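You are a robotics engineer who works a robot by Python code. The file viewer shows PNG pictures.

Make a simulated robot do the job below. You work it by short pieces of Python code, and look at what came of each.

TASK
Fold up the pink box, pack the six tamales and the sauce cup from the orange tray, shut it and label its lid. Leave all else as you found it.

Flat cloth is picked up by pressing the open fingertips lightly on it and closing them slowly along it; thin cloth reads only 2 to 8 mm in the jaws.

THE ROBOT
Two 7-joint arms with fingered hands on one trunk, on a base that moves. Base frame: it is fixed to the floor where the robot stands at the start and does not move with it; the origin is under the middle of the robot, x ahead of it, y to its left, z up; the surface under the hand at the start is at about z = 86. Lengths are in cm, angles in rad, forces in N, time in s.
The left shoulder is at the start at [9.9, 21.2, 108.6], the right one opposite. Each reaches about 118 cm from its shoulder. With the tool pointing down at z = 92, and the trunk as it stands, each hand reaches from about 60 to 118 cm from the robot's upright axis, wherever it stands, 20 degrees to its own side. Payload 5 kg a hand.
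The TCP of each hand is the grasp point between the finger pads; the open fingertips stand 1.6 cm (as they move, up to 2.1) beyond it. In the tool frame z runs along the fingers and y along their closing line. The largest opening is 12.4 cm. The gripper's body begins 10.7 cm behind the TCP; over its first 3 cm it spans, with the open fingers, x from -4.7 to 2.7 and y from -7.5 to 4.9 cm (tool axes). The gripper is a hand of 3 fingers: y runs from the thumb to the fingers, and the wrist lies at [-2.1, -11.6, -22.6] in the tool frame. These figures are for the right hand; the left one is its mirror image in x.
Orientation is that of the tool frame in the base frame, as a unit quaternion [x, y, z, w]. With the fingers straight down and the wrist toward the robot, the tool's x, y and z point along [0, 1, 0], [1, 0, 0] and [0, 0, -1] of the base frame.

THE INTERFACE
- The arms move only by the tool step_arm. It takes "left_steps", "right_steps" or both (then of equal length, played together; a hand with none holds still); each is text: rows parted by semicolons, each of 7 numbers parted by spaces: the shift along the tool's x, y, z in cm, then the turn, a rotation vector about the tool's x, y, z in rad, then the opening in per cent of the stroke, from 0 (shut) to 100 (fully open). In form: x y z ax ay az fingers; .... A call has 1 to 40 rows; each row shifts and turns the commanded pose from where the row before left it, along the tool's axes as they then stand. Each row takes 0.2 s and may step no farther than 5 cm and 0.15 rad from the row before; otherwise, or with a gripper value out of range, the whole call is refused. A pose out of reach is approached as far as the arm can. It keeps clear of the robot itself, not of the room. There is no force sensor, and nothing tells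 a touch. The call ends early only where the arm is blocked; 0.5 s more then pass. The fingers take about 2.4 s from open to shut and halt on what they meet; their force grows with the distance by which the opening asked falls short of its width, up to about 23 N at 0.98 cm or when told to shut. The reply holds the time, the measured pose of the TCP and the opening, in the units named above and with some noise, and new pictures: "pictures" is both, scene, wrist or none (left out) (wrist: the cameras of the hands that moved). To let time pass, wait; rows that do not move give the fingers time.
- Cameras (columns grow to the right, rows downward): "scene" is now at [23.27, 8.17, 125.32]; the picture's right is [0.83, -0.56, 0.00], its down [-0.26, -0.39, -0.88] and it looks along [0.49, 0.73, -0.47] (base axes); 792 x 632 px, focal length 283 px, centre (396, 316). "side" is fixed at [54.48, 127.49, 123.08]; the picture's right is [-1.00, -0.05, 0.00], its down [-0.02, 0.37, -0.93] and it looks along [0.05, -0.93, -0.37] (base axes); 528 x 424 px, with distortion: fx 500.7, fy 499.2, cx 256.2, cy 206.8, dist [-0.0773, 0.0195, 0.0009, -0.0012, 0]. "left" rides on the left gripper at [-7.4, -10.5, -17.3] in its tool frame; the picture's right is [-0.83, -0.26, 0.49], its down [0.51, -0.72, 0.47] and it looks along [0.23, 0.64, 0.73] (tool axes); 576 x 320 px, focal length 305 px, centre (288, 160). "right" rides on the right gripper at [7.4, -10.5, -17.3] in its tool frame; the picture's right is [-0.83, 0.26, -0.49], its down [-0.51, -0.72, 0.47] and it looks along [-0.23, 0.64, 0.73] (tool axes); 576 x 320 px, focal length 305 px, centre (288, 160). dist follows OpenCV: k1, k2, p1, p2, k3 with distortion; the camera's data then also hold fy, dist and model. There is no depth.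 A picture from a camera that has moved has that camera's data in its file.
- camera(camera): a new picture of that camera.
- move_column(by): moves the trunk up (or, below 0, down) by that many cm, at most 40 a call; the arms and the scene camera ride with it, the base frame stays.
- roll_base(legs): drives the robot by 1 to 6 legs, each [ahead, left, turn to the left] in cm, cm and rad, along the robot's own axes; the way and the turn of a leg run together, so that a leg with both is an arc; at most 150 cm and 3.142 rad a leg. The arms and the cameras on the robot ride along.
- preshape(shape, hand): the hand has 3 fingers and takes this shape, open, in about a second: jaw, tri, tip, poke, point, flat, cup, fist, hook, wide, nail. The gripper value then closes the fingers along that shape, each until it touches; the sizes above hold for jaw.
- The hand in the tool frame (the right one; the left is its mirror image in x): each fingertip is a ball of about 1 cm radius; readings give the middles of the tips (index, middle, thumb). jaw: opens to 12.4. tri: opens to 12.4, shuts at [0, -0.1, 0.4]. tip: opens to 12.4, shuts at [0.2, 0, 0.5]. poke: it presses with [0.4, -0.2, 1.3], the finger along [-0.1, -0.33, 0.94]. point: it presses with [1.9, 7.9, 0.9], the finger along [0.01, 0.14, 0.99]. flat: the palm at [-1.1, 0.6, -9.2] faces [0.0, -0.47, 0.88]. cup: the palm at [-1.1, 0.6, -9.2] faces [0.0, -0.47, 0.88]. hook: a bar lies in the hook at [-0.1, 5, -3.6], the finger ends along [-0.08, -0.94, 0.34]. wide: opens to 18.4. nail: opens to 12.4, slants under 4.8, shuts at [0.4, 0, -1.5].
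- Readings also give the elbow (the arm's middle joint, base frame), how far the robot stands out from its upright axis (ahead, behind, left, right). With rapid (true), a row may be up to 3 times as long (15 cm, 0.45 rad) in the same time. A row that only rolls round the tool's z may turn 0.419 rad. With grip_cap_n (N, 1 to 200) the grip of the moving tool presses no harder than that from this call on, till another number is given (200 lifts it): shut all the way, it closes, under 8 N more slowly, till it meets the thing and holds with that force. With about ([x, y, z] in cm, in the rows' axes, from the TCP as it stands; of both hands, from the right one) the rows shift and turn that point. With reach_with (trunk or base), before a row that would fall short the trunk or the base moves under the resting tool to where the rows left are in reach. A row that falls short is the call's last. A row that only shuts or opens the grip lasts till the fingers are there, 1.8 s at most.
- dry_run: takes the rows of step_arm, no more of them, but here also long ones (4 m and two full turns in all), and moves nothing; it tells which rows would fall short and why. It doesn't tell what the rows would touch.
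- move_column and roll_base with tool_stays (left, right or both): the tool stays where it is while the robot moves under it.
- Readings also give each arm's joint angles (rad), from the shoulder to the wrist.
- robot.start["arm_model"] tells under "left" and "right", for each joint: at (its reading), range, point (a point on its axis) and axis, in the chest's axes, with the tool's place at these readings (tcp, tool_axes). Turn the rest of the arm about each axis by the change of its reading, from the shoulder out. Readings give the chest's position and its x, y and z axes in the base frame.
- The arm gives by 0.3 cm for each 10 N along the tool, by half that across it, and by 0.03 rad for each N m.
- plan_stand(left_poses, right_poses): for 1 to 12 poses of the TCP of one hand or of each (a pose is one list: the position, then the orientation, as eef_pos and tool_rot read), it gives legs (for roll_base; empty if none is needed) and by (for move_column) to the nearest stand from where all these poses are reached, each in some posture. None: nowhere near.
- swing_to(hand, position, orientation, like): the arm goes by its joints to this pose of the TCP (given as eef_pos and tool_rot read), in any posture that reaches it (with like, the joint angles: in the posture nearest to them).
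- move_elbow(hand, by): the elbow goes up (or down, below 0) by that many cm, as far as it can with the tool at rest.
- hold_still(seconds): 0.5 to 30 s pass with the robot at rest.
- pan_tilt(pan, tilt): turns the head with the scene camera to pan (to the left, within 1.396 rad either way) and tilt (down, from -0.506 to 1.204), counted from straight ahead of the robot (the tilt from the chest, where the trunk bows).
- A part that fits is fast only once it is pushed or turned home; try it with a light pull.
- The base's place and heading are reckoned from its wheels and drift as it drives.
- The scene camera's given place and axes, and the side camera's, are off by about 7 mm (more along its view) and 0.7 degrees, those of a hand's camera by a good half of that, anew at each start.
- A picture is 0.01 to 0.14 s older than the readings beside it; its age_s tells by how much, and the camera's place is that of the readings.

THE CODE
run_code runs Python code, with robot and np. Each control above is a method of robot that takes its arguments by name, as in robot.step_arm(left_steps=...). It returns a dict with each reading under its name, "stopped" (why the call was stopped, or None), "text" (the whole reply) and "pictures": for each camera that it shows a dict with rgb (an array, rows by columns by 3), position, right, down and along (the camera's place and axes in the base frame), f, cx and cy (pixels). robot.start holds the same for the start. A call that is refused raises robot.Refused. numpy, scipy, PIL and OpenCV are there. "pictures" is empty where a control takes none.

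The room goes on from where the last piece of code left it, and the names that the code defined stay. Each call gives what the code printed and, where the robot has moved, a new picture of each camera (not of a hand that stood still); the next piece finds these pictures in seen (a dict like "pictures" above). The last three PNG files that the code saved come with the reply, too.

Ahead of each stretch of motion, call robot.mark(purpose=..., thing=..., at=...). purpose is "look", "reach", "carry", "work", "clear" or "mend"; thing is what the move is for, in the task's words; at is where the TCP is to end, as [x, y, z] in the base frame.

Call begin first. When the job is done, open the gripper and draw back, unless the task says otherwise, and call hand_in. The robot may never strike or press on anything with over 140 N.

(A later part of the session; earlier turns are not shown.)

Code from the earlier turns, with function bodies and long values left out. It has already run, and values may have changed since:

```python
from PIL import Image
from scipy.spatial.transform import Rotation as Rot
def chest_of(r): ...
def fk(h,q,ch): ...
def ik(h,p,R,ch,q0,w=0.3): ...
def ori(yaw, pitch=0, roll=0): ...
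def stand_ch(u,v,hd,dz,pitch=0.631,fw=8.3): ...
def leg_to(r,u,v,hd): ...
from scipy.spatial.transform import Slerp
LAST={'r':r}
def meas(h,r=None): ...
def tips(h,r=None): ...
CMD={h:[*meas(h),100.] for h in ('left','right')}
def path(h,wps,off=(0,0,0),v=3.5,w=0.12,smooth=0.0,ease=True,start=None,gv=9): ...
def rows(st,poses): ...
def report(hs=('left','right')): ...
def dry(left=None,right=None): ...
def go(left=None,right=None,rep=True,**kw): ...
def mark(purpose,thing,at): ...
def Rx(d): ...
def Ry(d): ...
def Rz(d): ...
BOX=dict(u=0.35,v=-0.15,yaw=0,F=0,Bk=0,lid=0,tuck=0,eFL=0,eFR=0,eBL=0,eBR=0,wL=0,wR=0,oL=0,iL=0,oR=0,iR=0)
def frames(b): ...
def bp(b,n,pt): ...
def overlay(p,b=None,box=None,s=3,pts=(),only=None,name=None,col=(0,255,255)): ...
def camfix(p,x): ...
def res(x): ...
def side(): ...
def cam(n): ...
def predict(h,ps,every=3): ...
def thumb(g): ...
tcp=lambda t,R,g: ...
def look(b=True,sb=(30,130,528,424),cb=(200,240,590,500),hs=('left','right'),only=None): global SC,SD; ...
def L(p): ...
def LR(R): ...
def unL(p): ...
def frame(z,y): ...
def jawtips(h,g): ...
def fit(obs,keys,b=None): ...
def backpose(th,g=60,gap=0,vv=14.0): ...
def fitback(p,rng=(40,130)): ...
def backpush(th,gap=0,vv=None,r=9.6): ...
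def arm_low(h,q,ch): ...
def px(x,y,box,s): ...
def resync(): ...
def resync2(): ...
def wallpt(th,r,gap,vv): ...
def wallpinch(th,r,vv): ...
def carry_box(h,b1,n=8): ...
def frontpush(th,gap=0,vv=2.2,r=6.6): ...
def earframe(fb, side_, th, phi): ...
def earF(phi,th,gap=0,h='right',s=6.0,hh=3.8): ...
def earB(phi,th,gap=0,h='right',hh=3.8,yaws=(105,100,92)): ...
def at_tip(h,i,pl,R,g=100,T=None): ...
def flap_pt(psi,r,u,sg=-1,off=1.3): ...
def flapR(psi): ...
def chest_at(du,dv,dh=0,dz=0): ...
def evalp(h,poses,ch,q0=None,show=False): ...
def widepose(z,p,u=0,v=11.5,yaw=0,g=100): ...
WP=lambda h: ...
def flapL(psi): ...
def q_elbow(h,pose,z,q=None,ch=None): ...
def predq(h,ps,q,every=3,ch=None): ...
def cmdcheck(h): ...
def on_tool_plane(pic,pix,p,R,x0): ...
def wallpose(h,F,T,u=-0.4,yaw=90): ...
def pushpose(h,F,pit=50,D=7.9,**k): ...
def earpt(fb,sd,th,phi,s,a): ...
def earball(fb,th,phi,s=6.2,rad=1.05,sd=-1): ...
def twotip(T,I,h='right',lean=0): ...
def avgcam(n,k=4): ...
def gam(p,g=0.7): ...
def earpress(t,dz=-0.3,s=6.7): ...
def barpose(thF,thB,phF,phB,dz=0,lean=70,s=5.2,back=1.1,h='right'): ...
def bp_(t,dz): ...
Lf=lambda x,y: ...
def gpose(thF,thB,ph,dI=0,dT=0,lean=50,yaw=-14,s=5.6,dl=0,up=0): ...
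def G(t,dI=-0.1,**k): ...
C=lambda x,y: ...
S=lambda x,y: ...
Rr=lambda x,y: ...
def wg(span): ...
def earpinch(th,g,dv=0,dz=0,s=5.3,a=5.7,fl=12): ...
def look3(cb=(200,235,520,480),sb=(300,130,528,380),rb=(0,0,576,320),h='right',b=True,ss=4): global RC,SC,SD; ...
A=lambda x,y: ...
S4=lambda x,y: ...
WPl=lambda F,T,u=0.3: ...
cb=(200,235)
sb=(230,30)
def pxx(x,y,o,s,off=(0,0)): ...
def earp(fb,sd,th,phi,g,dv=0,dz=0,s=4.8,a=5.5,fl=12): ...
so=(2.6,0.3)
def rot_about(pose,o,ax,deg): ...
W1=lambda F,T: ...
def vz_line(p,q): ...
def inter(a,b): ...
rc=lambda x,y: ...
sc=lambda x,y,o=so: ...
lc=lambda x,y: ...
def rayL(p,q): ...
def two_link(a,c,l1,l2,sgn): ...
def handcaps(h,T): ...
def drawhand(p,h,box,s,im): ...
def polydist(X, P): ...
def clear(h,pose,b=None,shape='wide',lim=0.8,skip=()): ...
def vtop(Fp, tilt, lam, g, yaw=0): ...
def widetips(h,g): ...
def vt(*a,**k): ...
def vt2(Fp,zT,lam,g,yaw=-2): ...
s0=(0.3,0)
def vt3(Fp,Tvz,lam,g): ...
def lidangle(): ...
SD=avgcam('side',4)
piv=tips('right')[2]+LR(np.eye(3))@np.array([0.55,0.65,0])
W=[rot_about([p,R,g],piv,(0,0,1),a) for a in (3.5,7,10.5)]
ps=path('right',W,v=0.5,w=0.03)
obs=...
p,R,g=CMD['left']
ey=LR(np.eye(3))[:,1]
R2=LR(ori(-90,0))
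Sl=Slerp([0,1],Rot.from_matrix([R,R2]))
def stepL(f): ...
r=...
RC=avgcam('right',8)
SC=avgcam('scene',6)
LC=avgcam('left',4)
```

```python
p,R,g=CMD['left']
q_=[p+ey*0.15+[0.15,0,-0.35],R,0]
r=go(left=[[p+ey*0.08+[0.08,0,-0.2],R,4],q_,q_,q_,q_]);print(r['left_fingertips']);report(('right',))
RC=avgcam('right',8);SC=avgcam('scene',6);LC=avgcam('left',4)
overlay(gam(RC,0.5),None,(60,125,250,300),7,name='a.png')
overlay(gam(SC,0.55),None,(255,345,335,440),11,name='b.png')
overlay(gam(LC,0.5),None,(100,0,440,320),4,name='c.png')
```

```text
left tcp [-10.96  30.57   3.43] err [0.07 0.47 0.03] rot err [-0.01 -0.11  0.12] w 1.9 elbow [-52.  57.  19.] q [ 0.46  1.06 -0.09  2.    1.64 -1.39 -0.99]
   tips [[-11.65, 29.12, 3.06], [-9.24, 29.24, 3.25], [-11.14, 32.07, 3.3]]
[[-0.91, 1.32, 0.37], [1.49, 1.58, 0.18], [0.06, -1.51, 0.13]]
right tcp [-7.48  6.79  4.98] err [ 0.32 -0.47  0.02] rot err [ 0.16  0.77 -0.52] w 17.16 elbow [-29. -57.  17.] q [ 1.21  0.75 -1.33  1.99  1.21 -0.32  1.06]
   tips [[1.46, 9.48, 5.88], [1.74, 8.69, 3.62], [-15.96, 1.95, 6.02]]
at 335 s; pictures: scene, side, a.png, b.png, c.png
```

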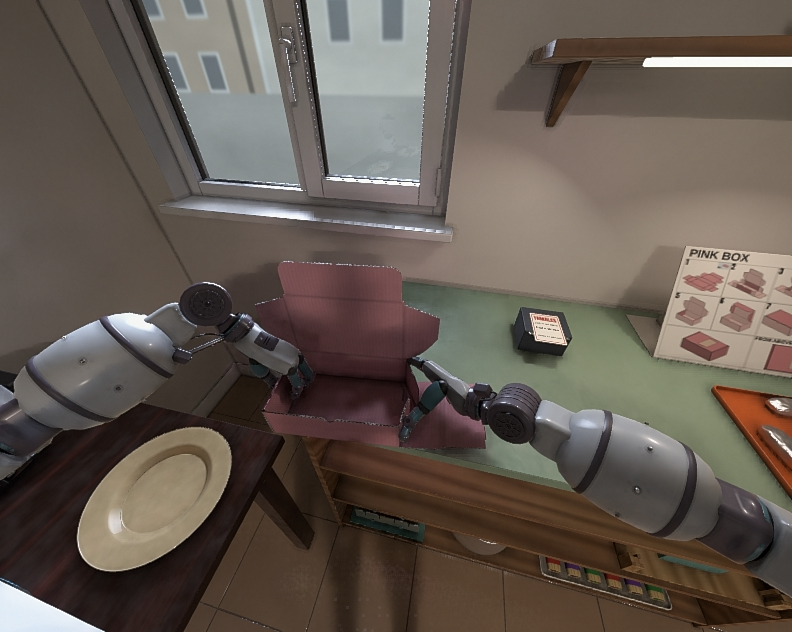

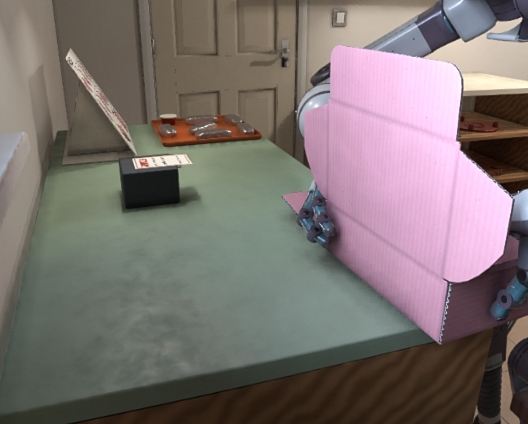

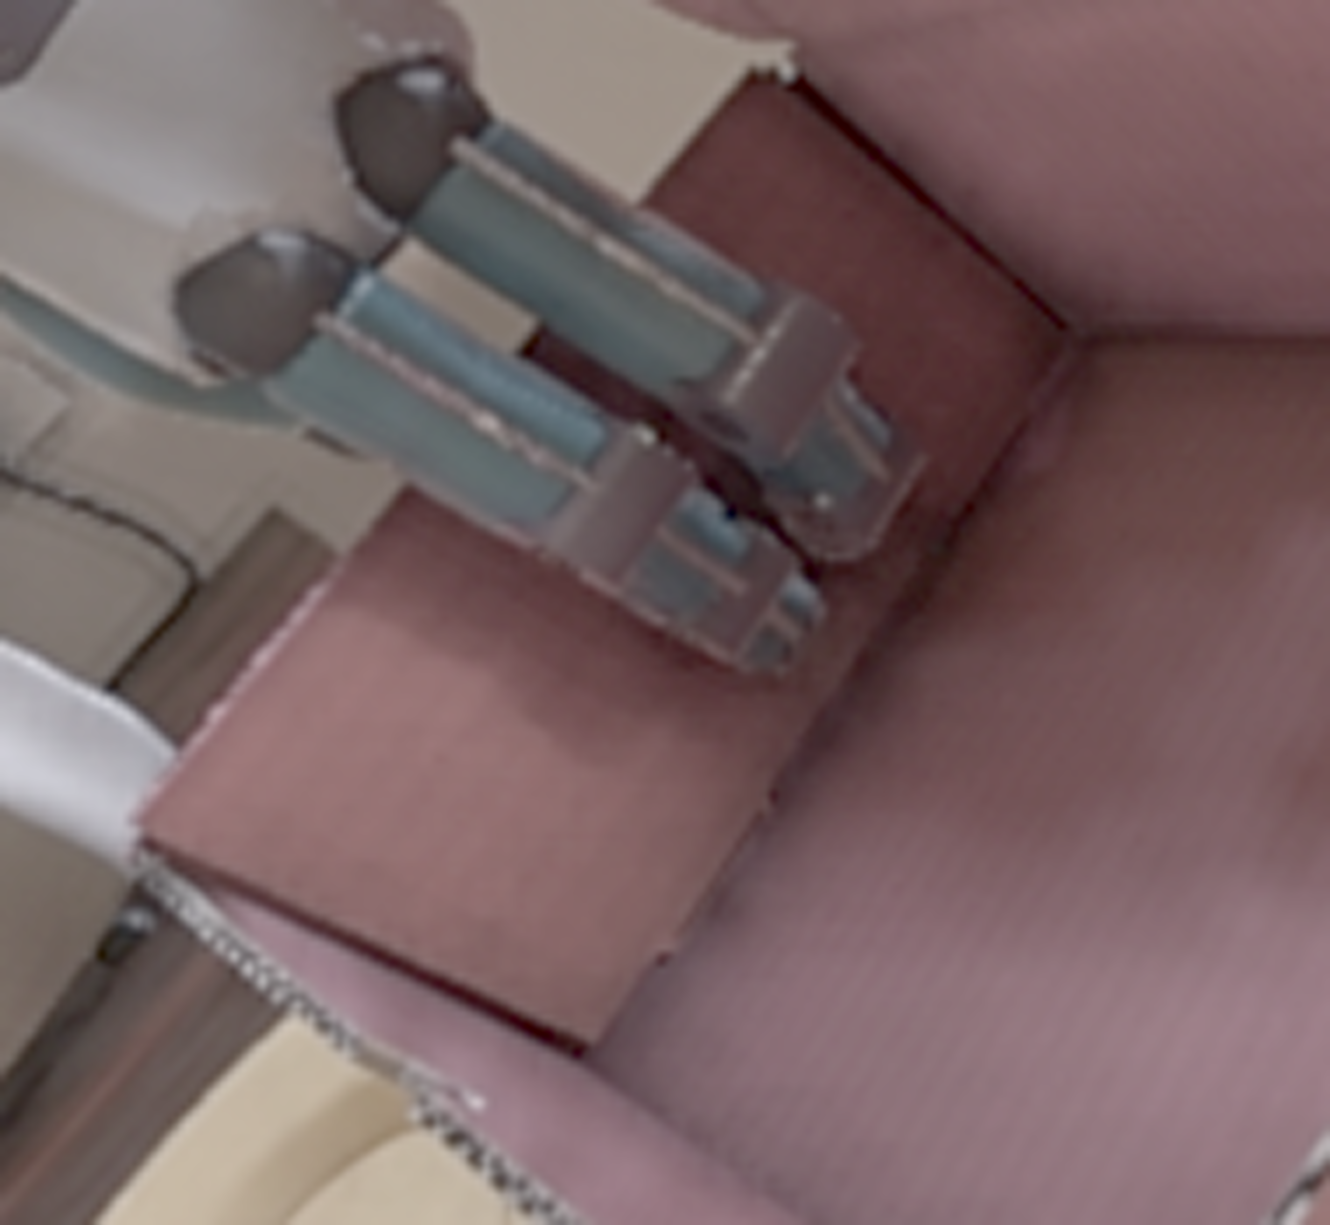

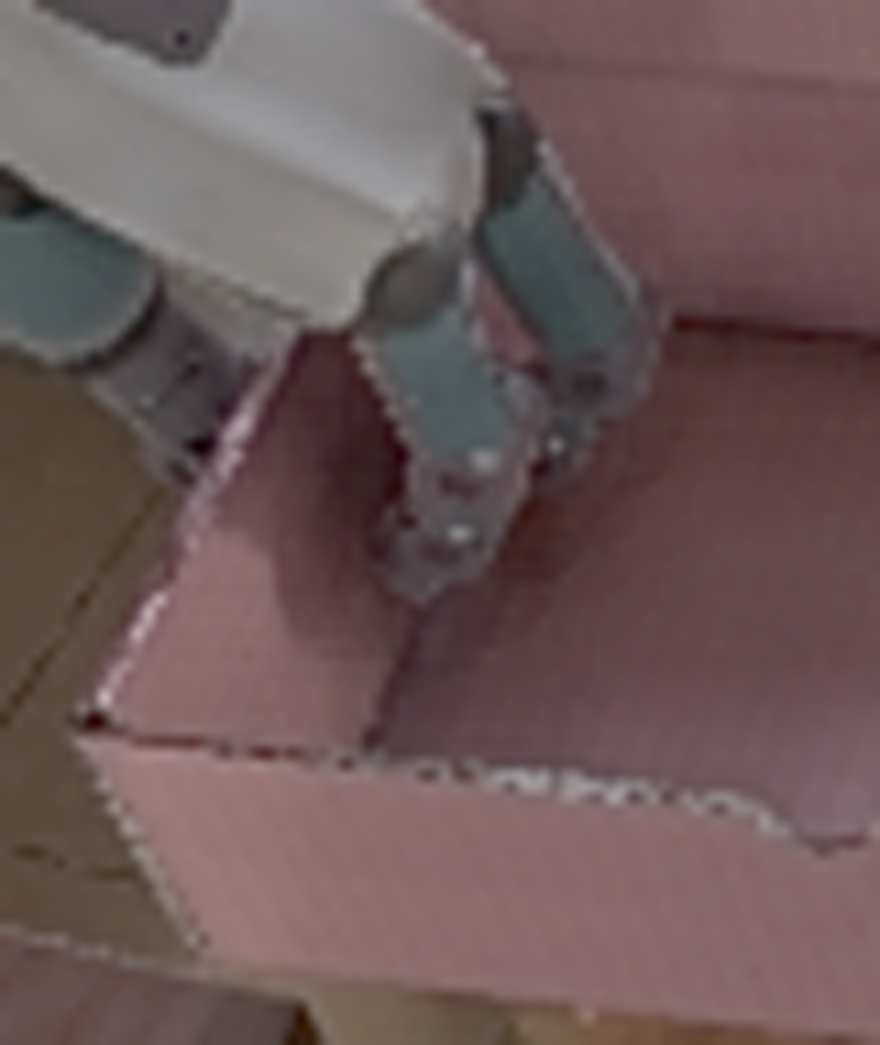

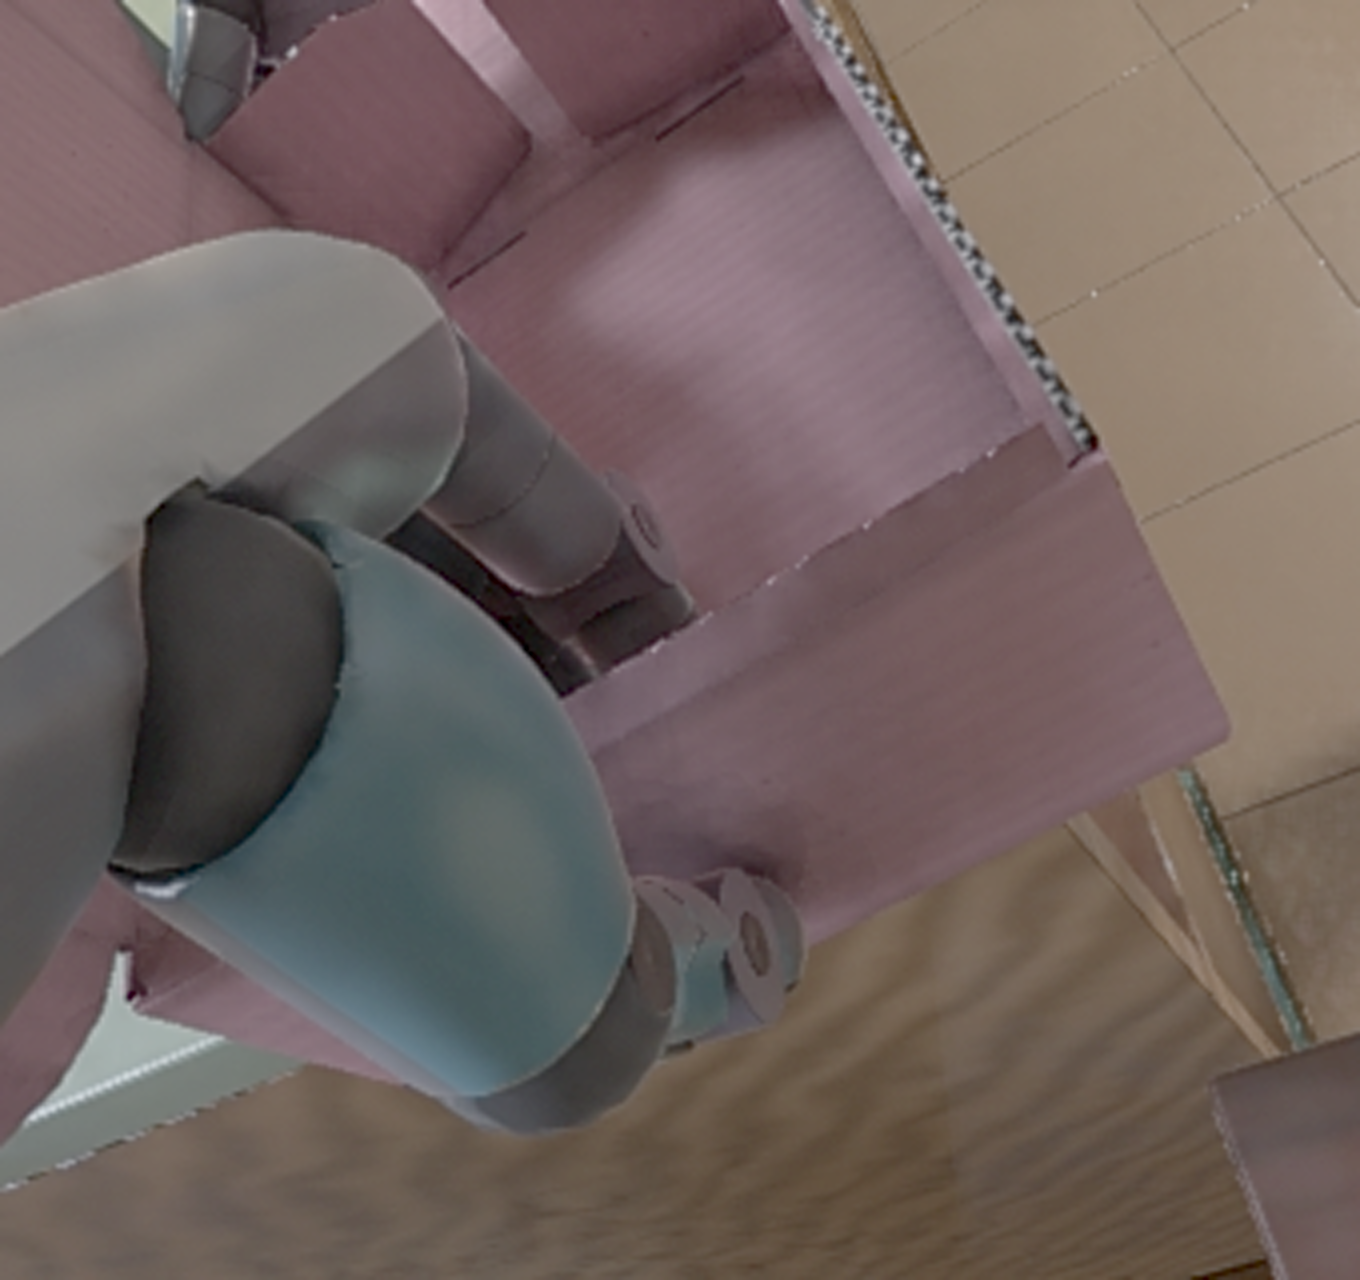

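```python
dW=np.array([4.8,-6.5,0])
pl=path('left',[(CMD['left'][0]+dW,)],v=1.3);pr=path('right',[(CMD['right'][0]+dW,)],v=1.3)
predict('left',pl,10);predict('right',pr,10)
mark('carry','pink box, fully onto the counter',pl[-1][0])
go(left=pl,right=pr)
BOX['u']+=dW[0];BOX['v']+=dW[1]-0.1;BOX['iL']=182;BOX['oR']=10
look3(sb=(200,30,528,380),ss=3)
print([unL(t).round(2) for t in tips('left')])
```

```text
0 [-10.8  29.8   3.4] [ 0.47  1.06 -0.1   2.    1.63 -1.4  -0.98] e 0.00 m 0.51 bulb,elb,wr [-23.  47.  23.] [-51.  57.  19.] [-10.  42.  26.]
8 [-6.2 23.6  3.4] [ 0.69  0.93 -0.27  1.97  1.52 -1.45 -0.87] e 0.00 m 0.55 bulb,elb,wr [-18.  42.  22.] [-45.  53.  15.] [-6. 35. 26.]
0 [-7.6  6.9  5. ] [ 1.22  0.75 -1.34  1.99  1.21 -0.32  1.05] e 0.00 m 0.53 bulb,elb,wr [-15. -30.  14.] [-29. -57.  17.] [-10. -17.  13.]
8 [-3.   0.8  5. ] [ 1.23  0.82 -1.29  1.9   1.72 -0.34  0.57] e 0.00 m 0.61 bulb,elb,wr [-13. -35.  14.] [-30. -59.  19.] [ -5. -23.  13.]
left tcp [-6.17 24.18  3.36] err [ 0.06  0.59 -0.04] rot err [0.13 0.22 0.12] w 1.91 elbow [-45.  53.  16.] q [ 0.69  0.93 -0.28  1.96  1.52 -1.45 -0.88]
   tips [[-6.71, 22.85, 3.13], [-4.37, 23.08, 3.28], [-6.34, 25.55, 3.31]]
right tcp [-2.99  0.16  4.96] err [ 0.02 -0.6   0.  ] rot err [ 0.21  0.64 -0.31] w 17.15 elbow [-30. -60.  20.] q [ 1.25  0.83 -1.32  1.89  1.77 -0.33  0.53]
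   tips [[5.98, 2.99, 5.81], [6.22, 2.1, 3.62], [-11.31, -4.64, 5.9]]
[array([ 0.11, 11.93,  3.13]), array([ 2.46, 11.79,  3.28]), array([ 0.9 , 14.54,  3.31])]
at 337 s; pictures: scene, right, left, side, a.png, b.png, c.png
```

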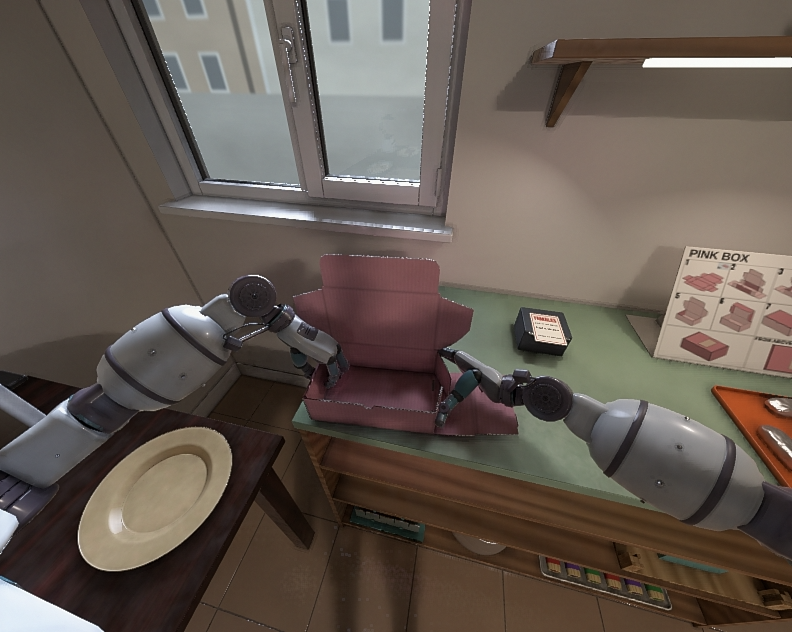

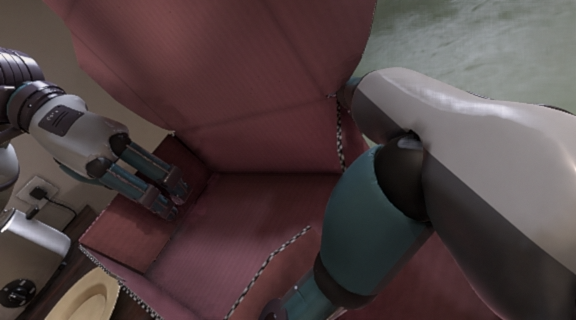

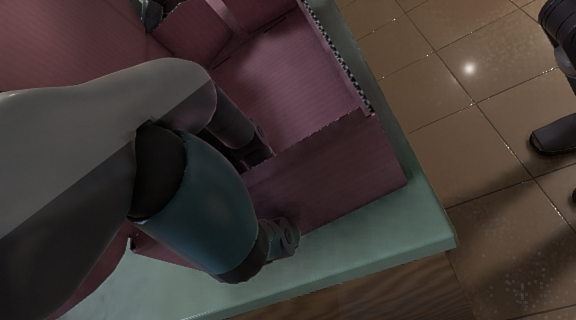

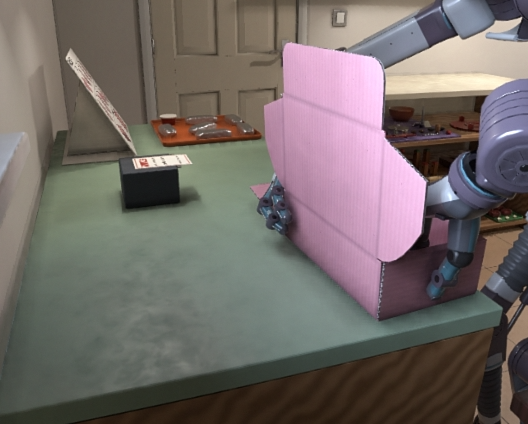

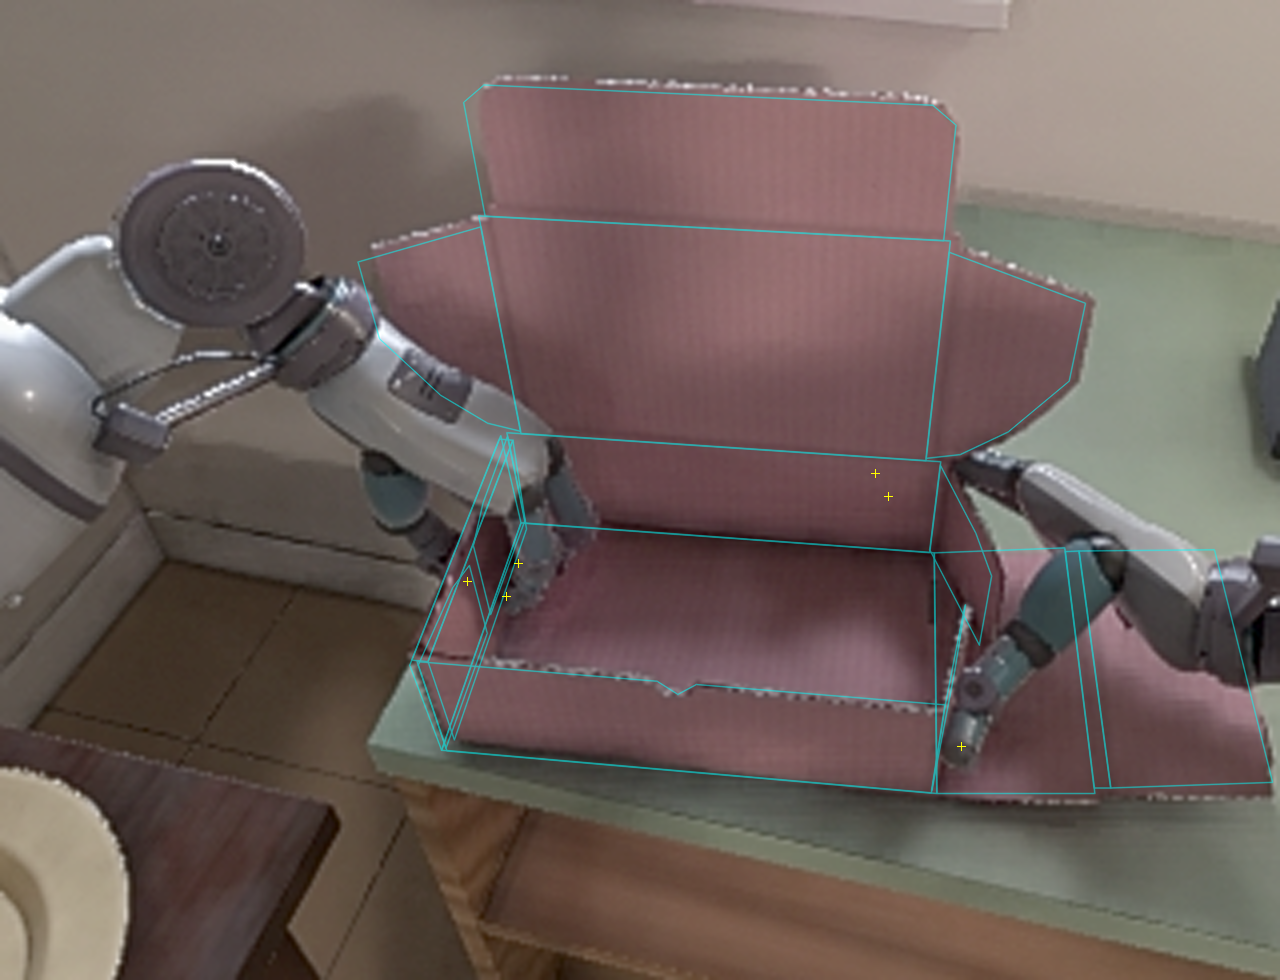

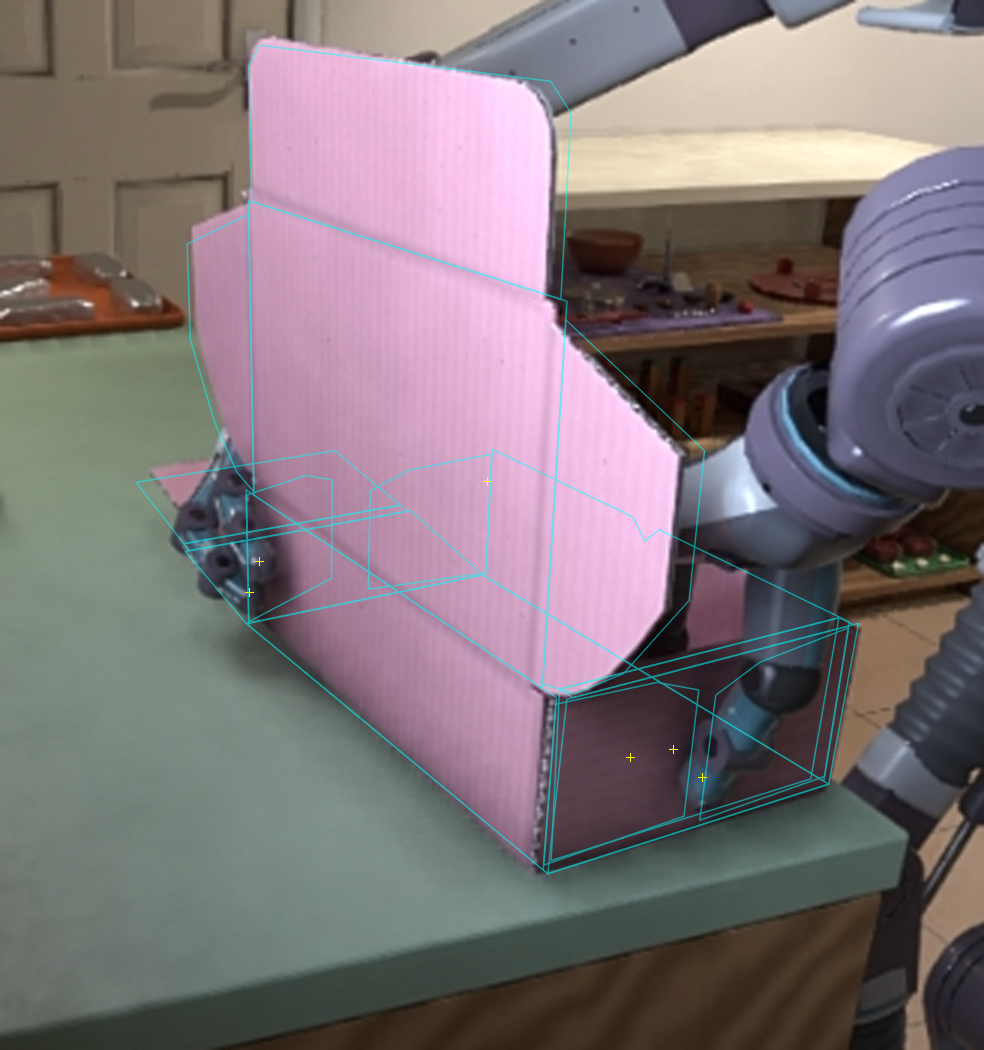

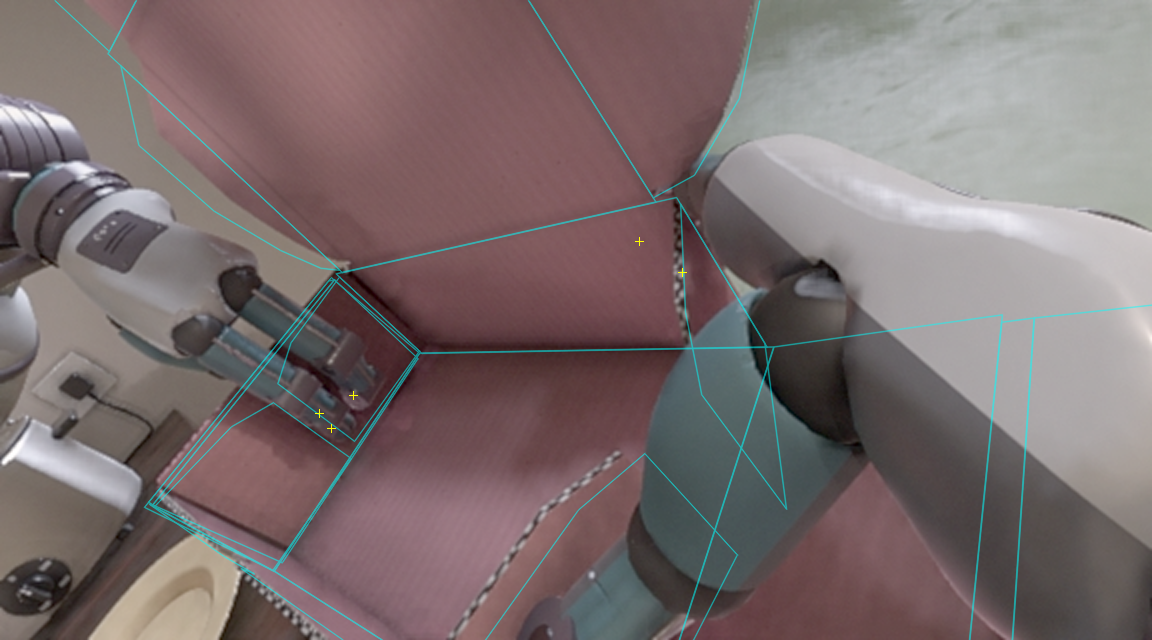

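```python
p,R,g=CMD['left'];ey=LR(np.eye(3))[:,1]
RC0=avgcam('right',6);LC0=avgcam('left',3)
W=[(p+ey*0.55+[0,0,-0.1],),(p+ey*0.8+[0,0,-1.45],)]
mark('work','pink box: left inner wall, top down',W[-1][0])
r=go(left=path('left',W,v=0.25,ease=False));print(r['left_fingertips']);report(('right',))
RC=avgcam('right',6);LC=avgcam('left',3)
Image.fromarray(np.hstack([overlay(gam(RC0,0.5),None,(70,125,220,300),5),overlay(gam(RC,0.5),None,(70,125,220,300),5)])).save('a.png')
Image.fromarray(np.hstack([overlay(gam(LC0,0.5),None,(230,60,430,260),4),overlay(gam(LC,0.5),None,(230,60,430,260),4)])).save('b.png')
```

```text
left tcp [-6.23 24.41  2.8 ] err [0.13 0.03 0.85] rot err [-0.13 -0.22  0.26] w 1.59 elbow [-46.  54.  15.] q [ 0.67  0.94 -0.27  1.95  1.53 -1.43 -0.9 ]
   tips [[-6.9, 23.06, 2.53], [-4.47, 23.26, 2.46], [-6.4, 25.5, 2.67]]
[[-0.88, 1.23, 0.27], [1.55, 1.42, 0.35], [0.0, -1.1, 0.13]]
right tcp [-2.95  0.26  5.04] err [ 0.05 -0.5   0.08] rot err [ 0.22  0.55 -0.18] w 17.15 elbow [-30. -60.  20.] q [ 1.25  0.83 -1.32  1.89  1.77 -0.33  0.53]
   tips [[6.01, 3.12, 5.9], [6.26, 2.22, 3.72], [-11.22, -4.49, 5.9]]
at 339 s; pictures: scene, left, side, a.png, b.png
```

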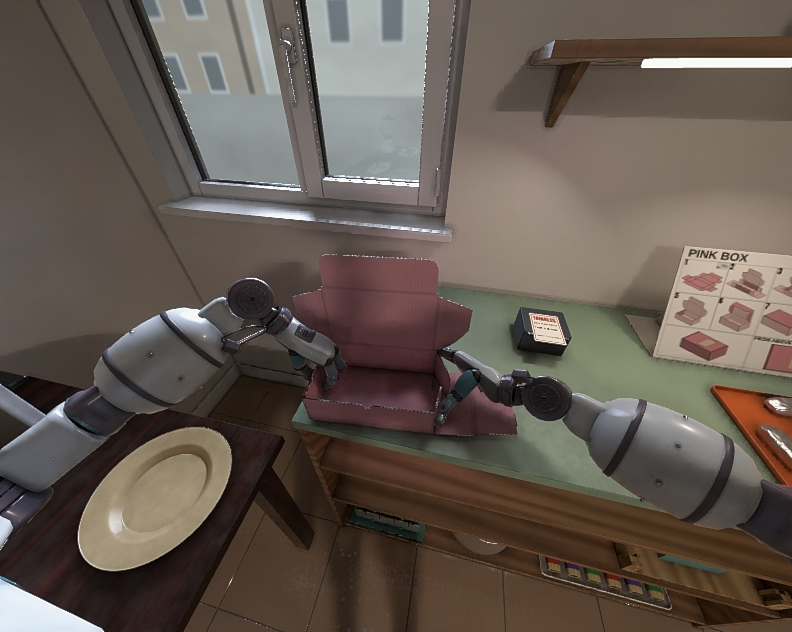

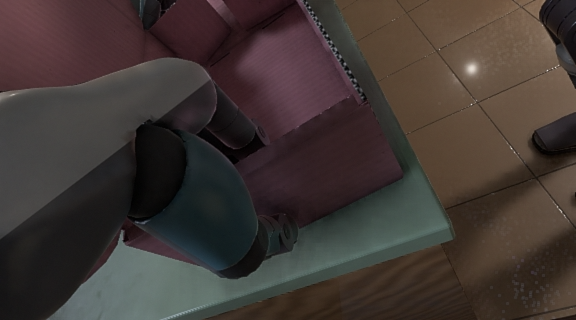

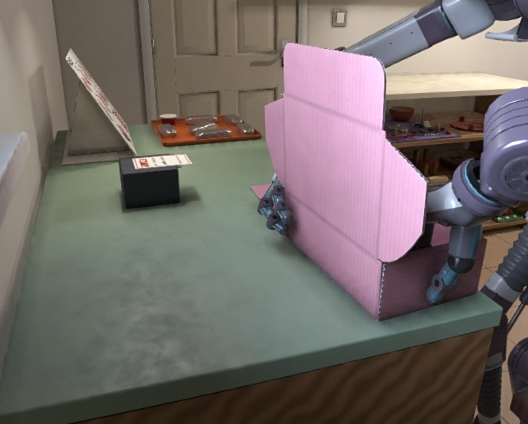

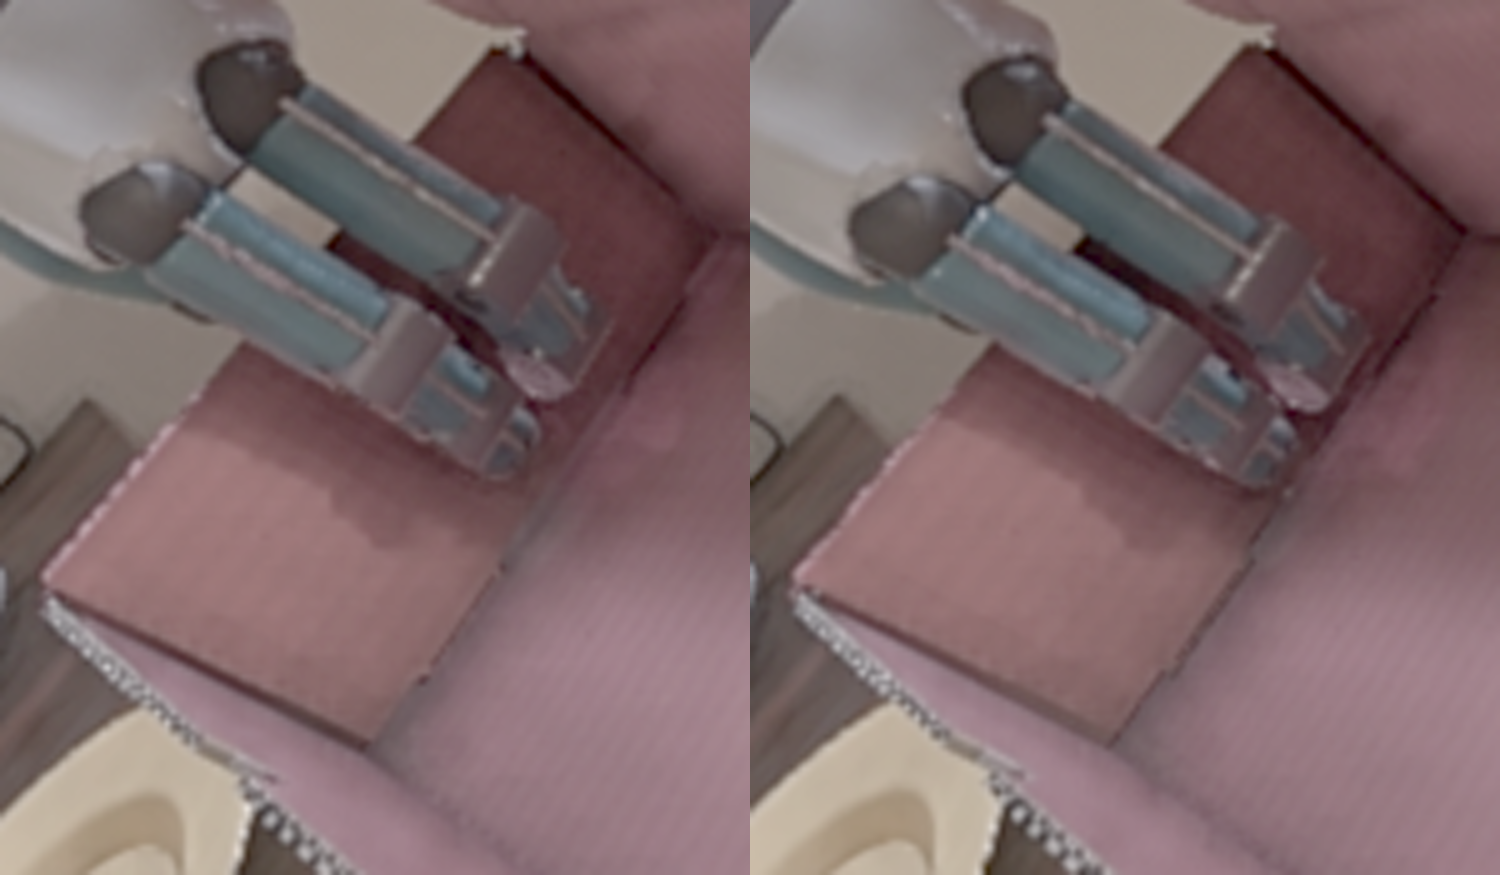

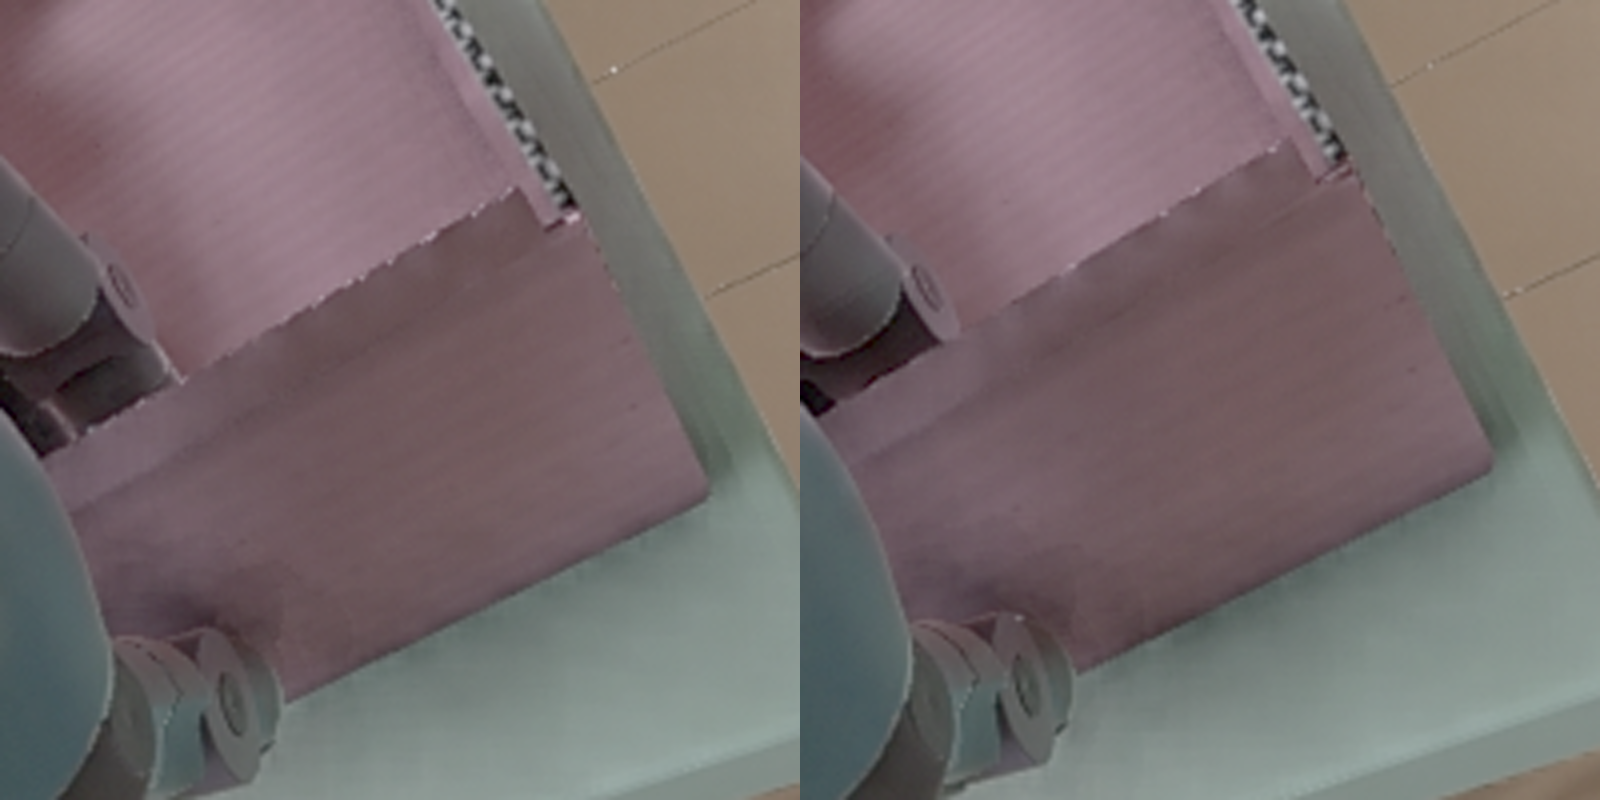

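```python
print(r['text'][:300]);print([k for k in r.keys()])
SD=avgcam('side',8);SC=avgcam('scene',8)
overlay(gam(SD,0.6),None,(365,215,500,330),9,name='a.png')
overlay(gam(SC,0.55),None,(292,365,342,425),18,name='b.png')
RC=avgcam('right',10);overlay(gam(RC,0.5),None,(70,200,190,295),10,name='c.png')
```

```text
time: 338.8
left_eef_pos: [35.46, 69.04, 88.8]
left_tool_rot: [0.97, 0.242, 0.002, 0.001]
left_gripper_width: 1.59
left_shape: jaw
left_fingertips: [[-0.88, 1.23, 0.27], [1.55, 1.42, 0.35], [0.0, -1.1, 0.13]]
left_joint angles: [0.668, 0.937, -0.267, 1.948, 1.527, -1.428, -0.902]
left_elbow: [-11.17
['stopped', 'text', 'time', 'left_eef_pos', 'left_tool_rot', 'left_gripper_width', 'left_shape', 'left_fingertips', 'left_joint angles', 'left_elbow', 'right_eef_pos', 'right_tool_rot', 'right_gripper_width', 'right_shape', 'right_fingertips', 'right_joint angles', 'right_elbow', "left joints allow a turn about the tool's z of", 'trunk travel left (down, up)', 'robot x, y, heading', 'stands out', 'chest position', 'chest axes', 'head pan, tilt', 'pictures']
at 339 s; pictures: a.png, b.png, c.png
```

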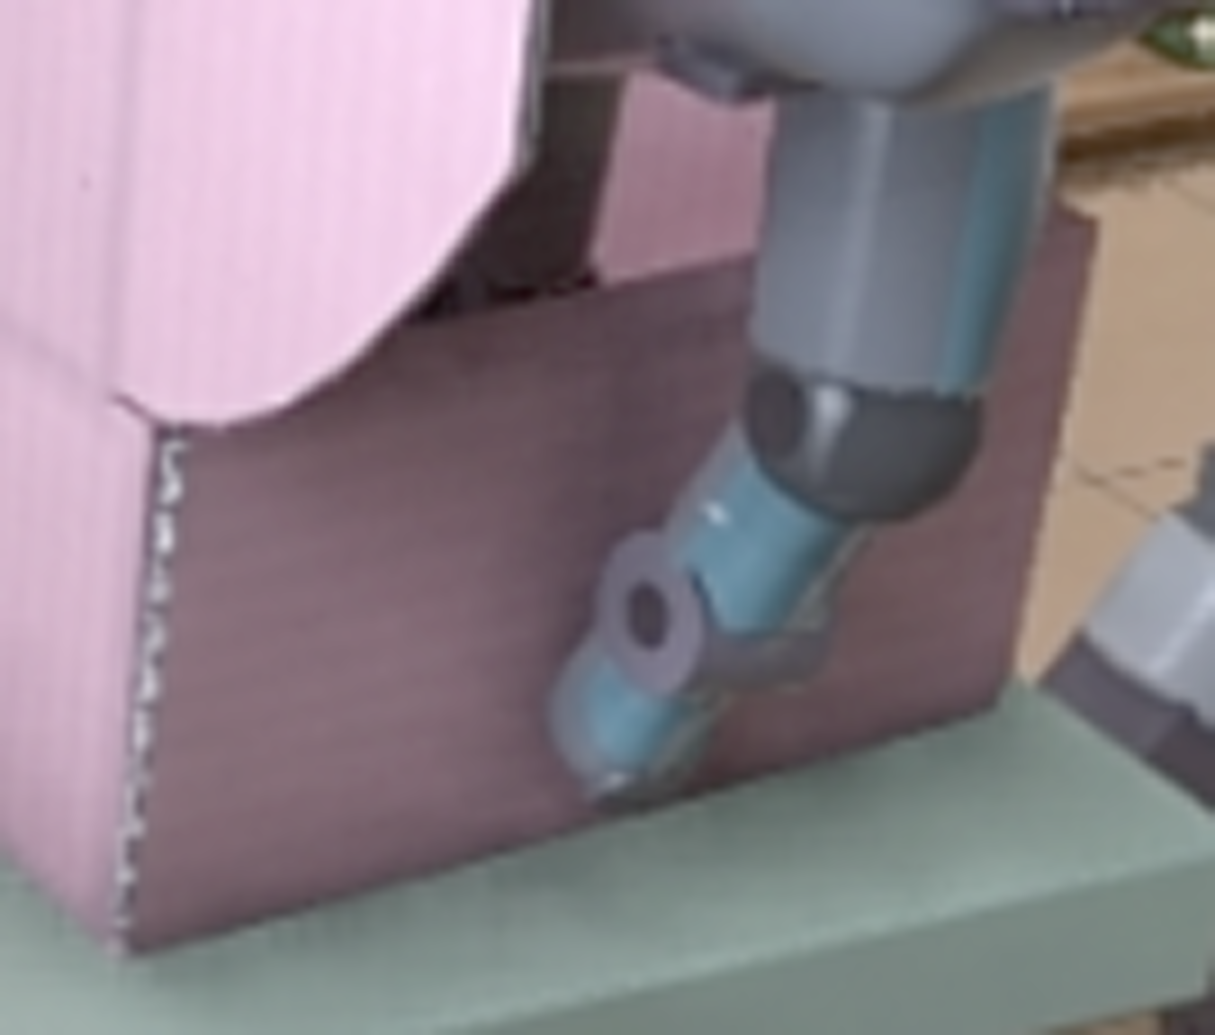

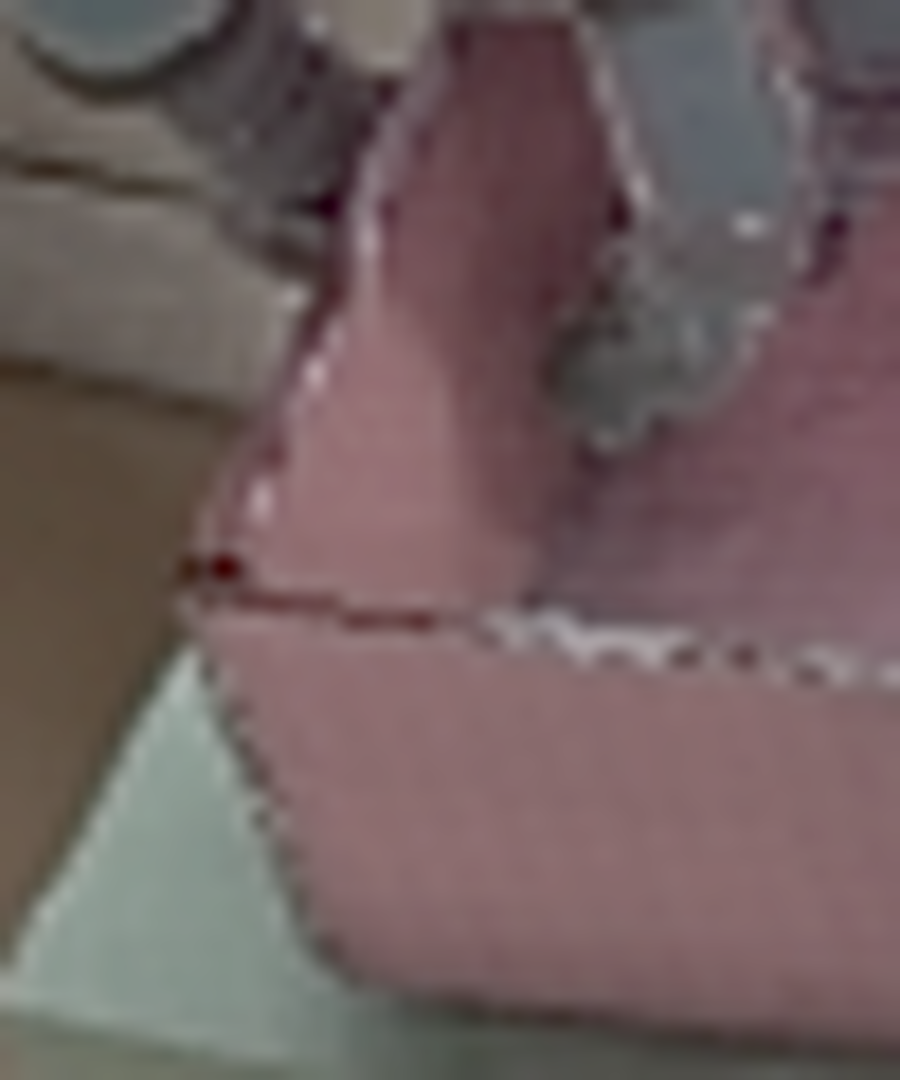

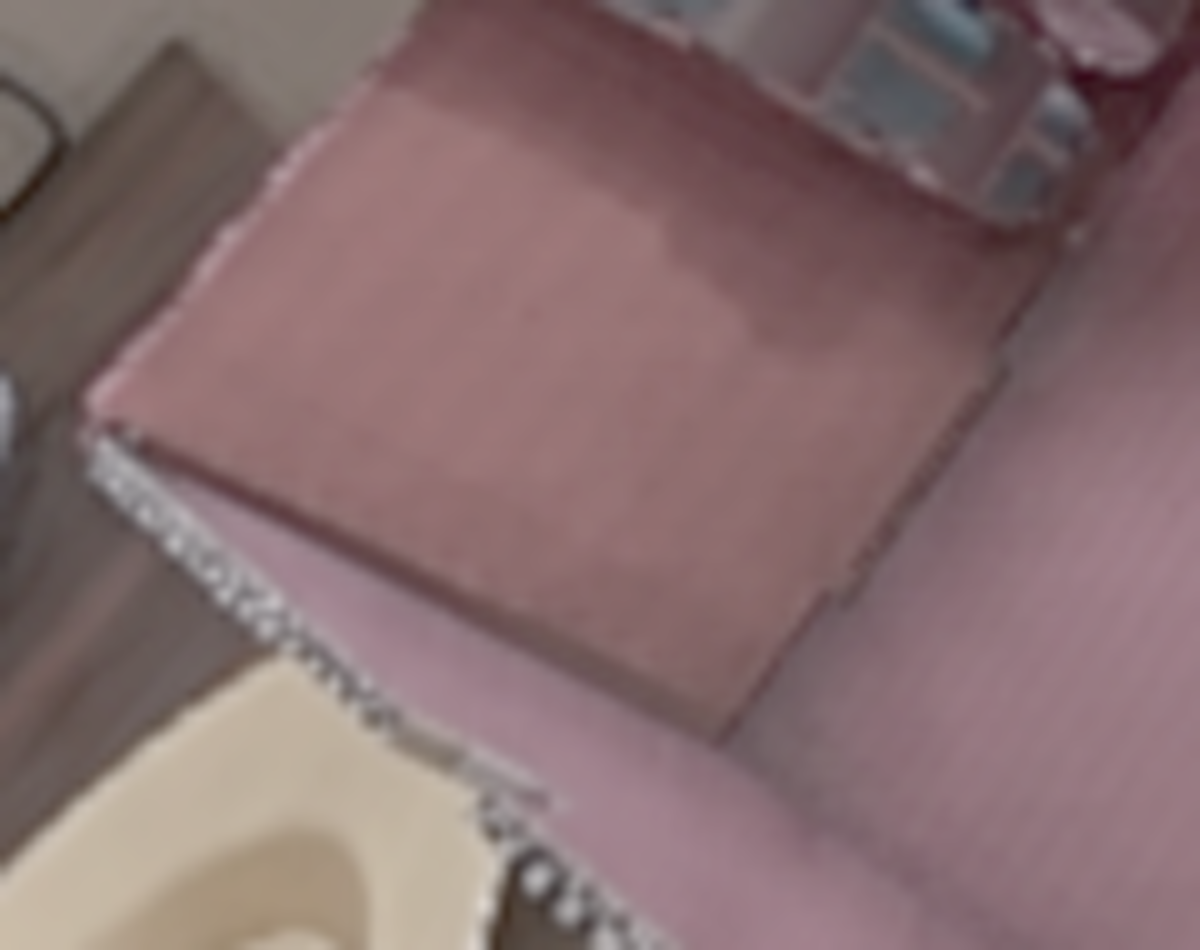

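```python
LC=avgcam('left',8)
bx=(320,70,420,190);s=10
overlay(gam(LC,0.5),None,bx,s,name='a.png')
overlay(gam(LC,0.5),None,(100,190,180,270),12,name='b.png')
```

```text
at 339 s; pictures: a.png, b.png
```

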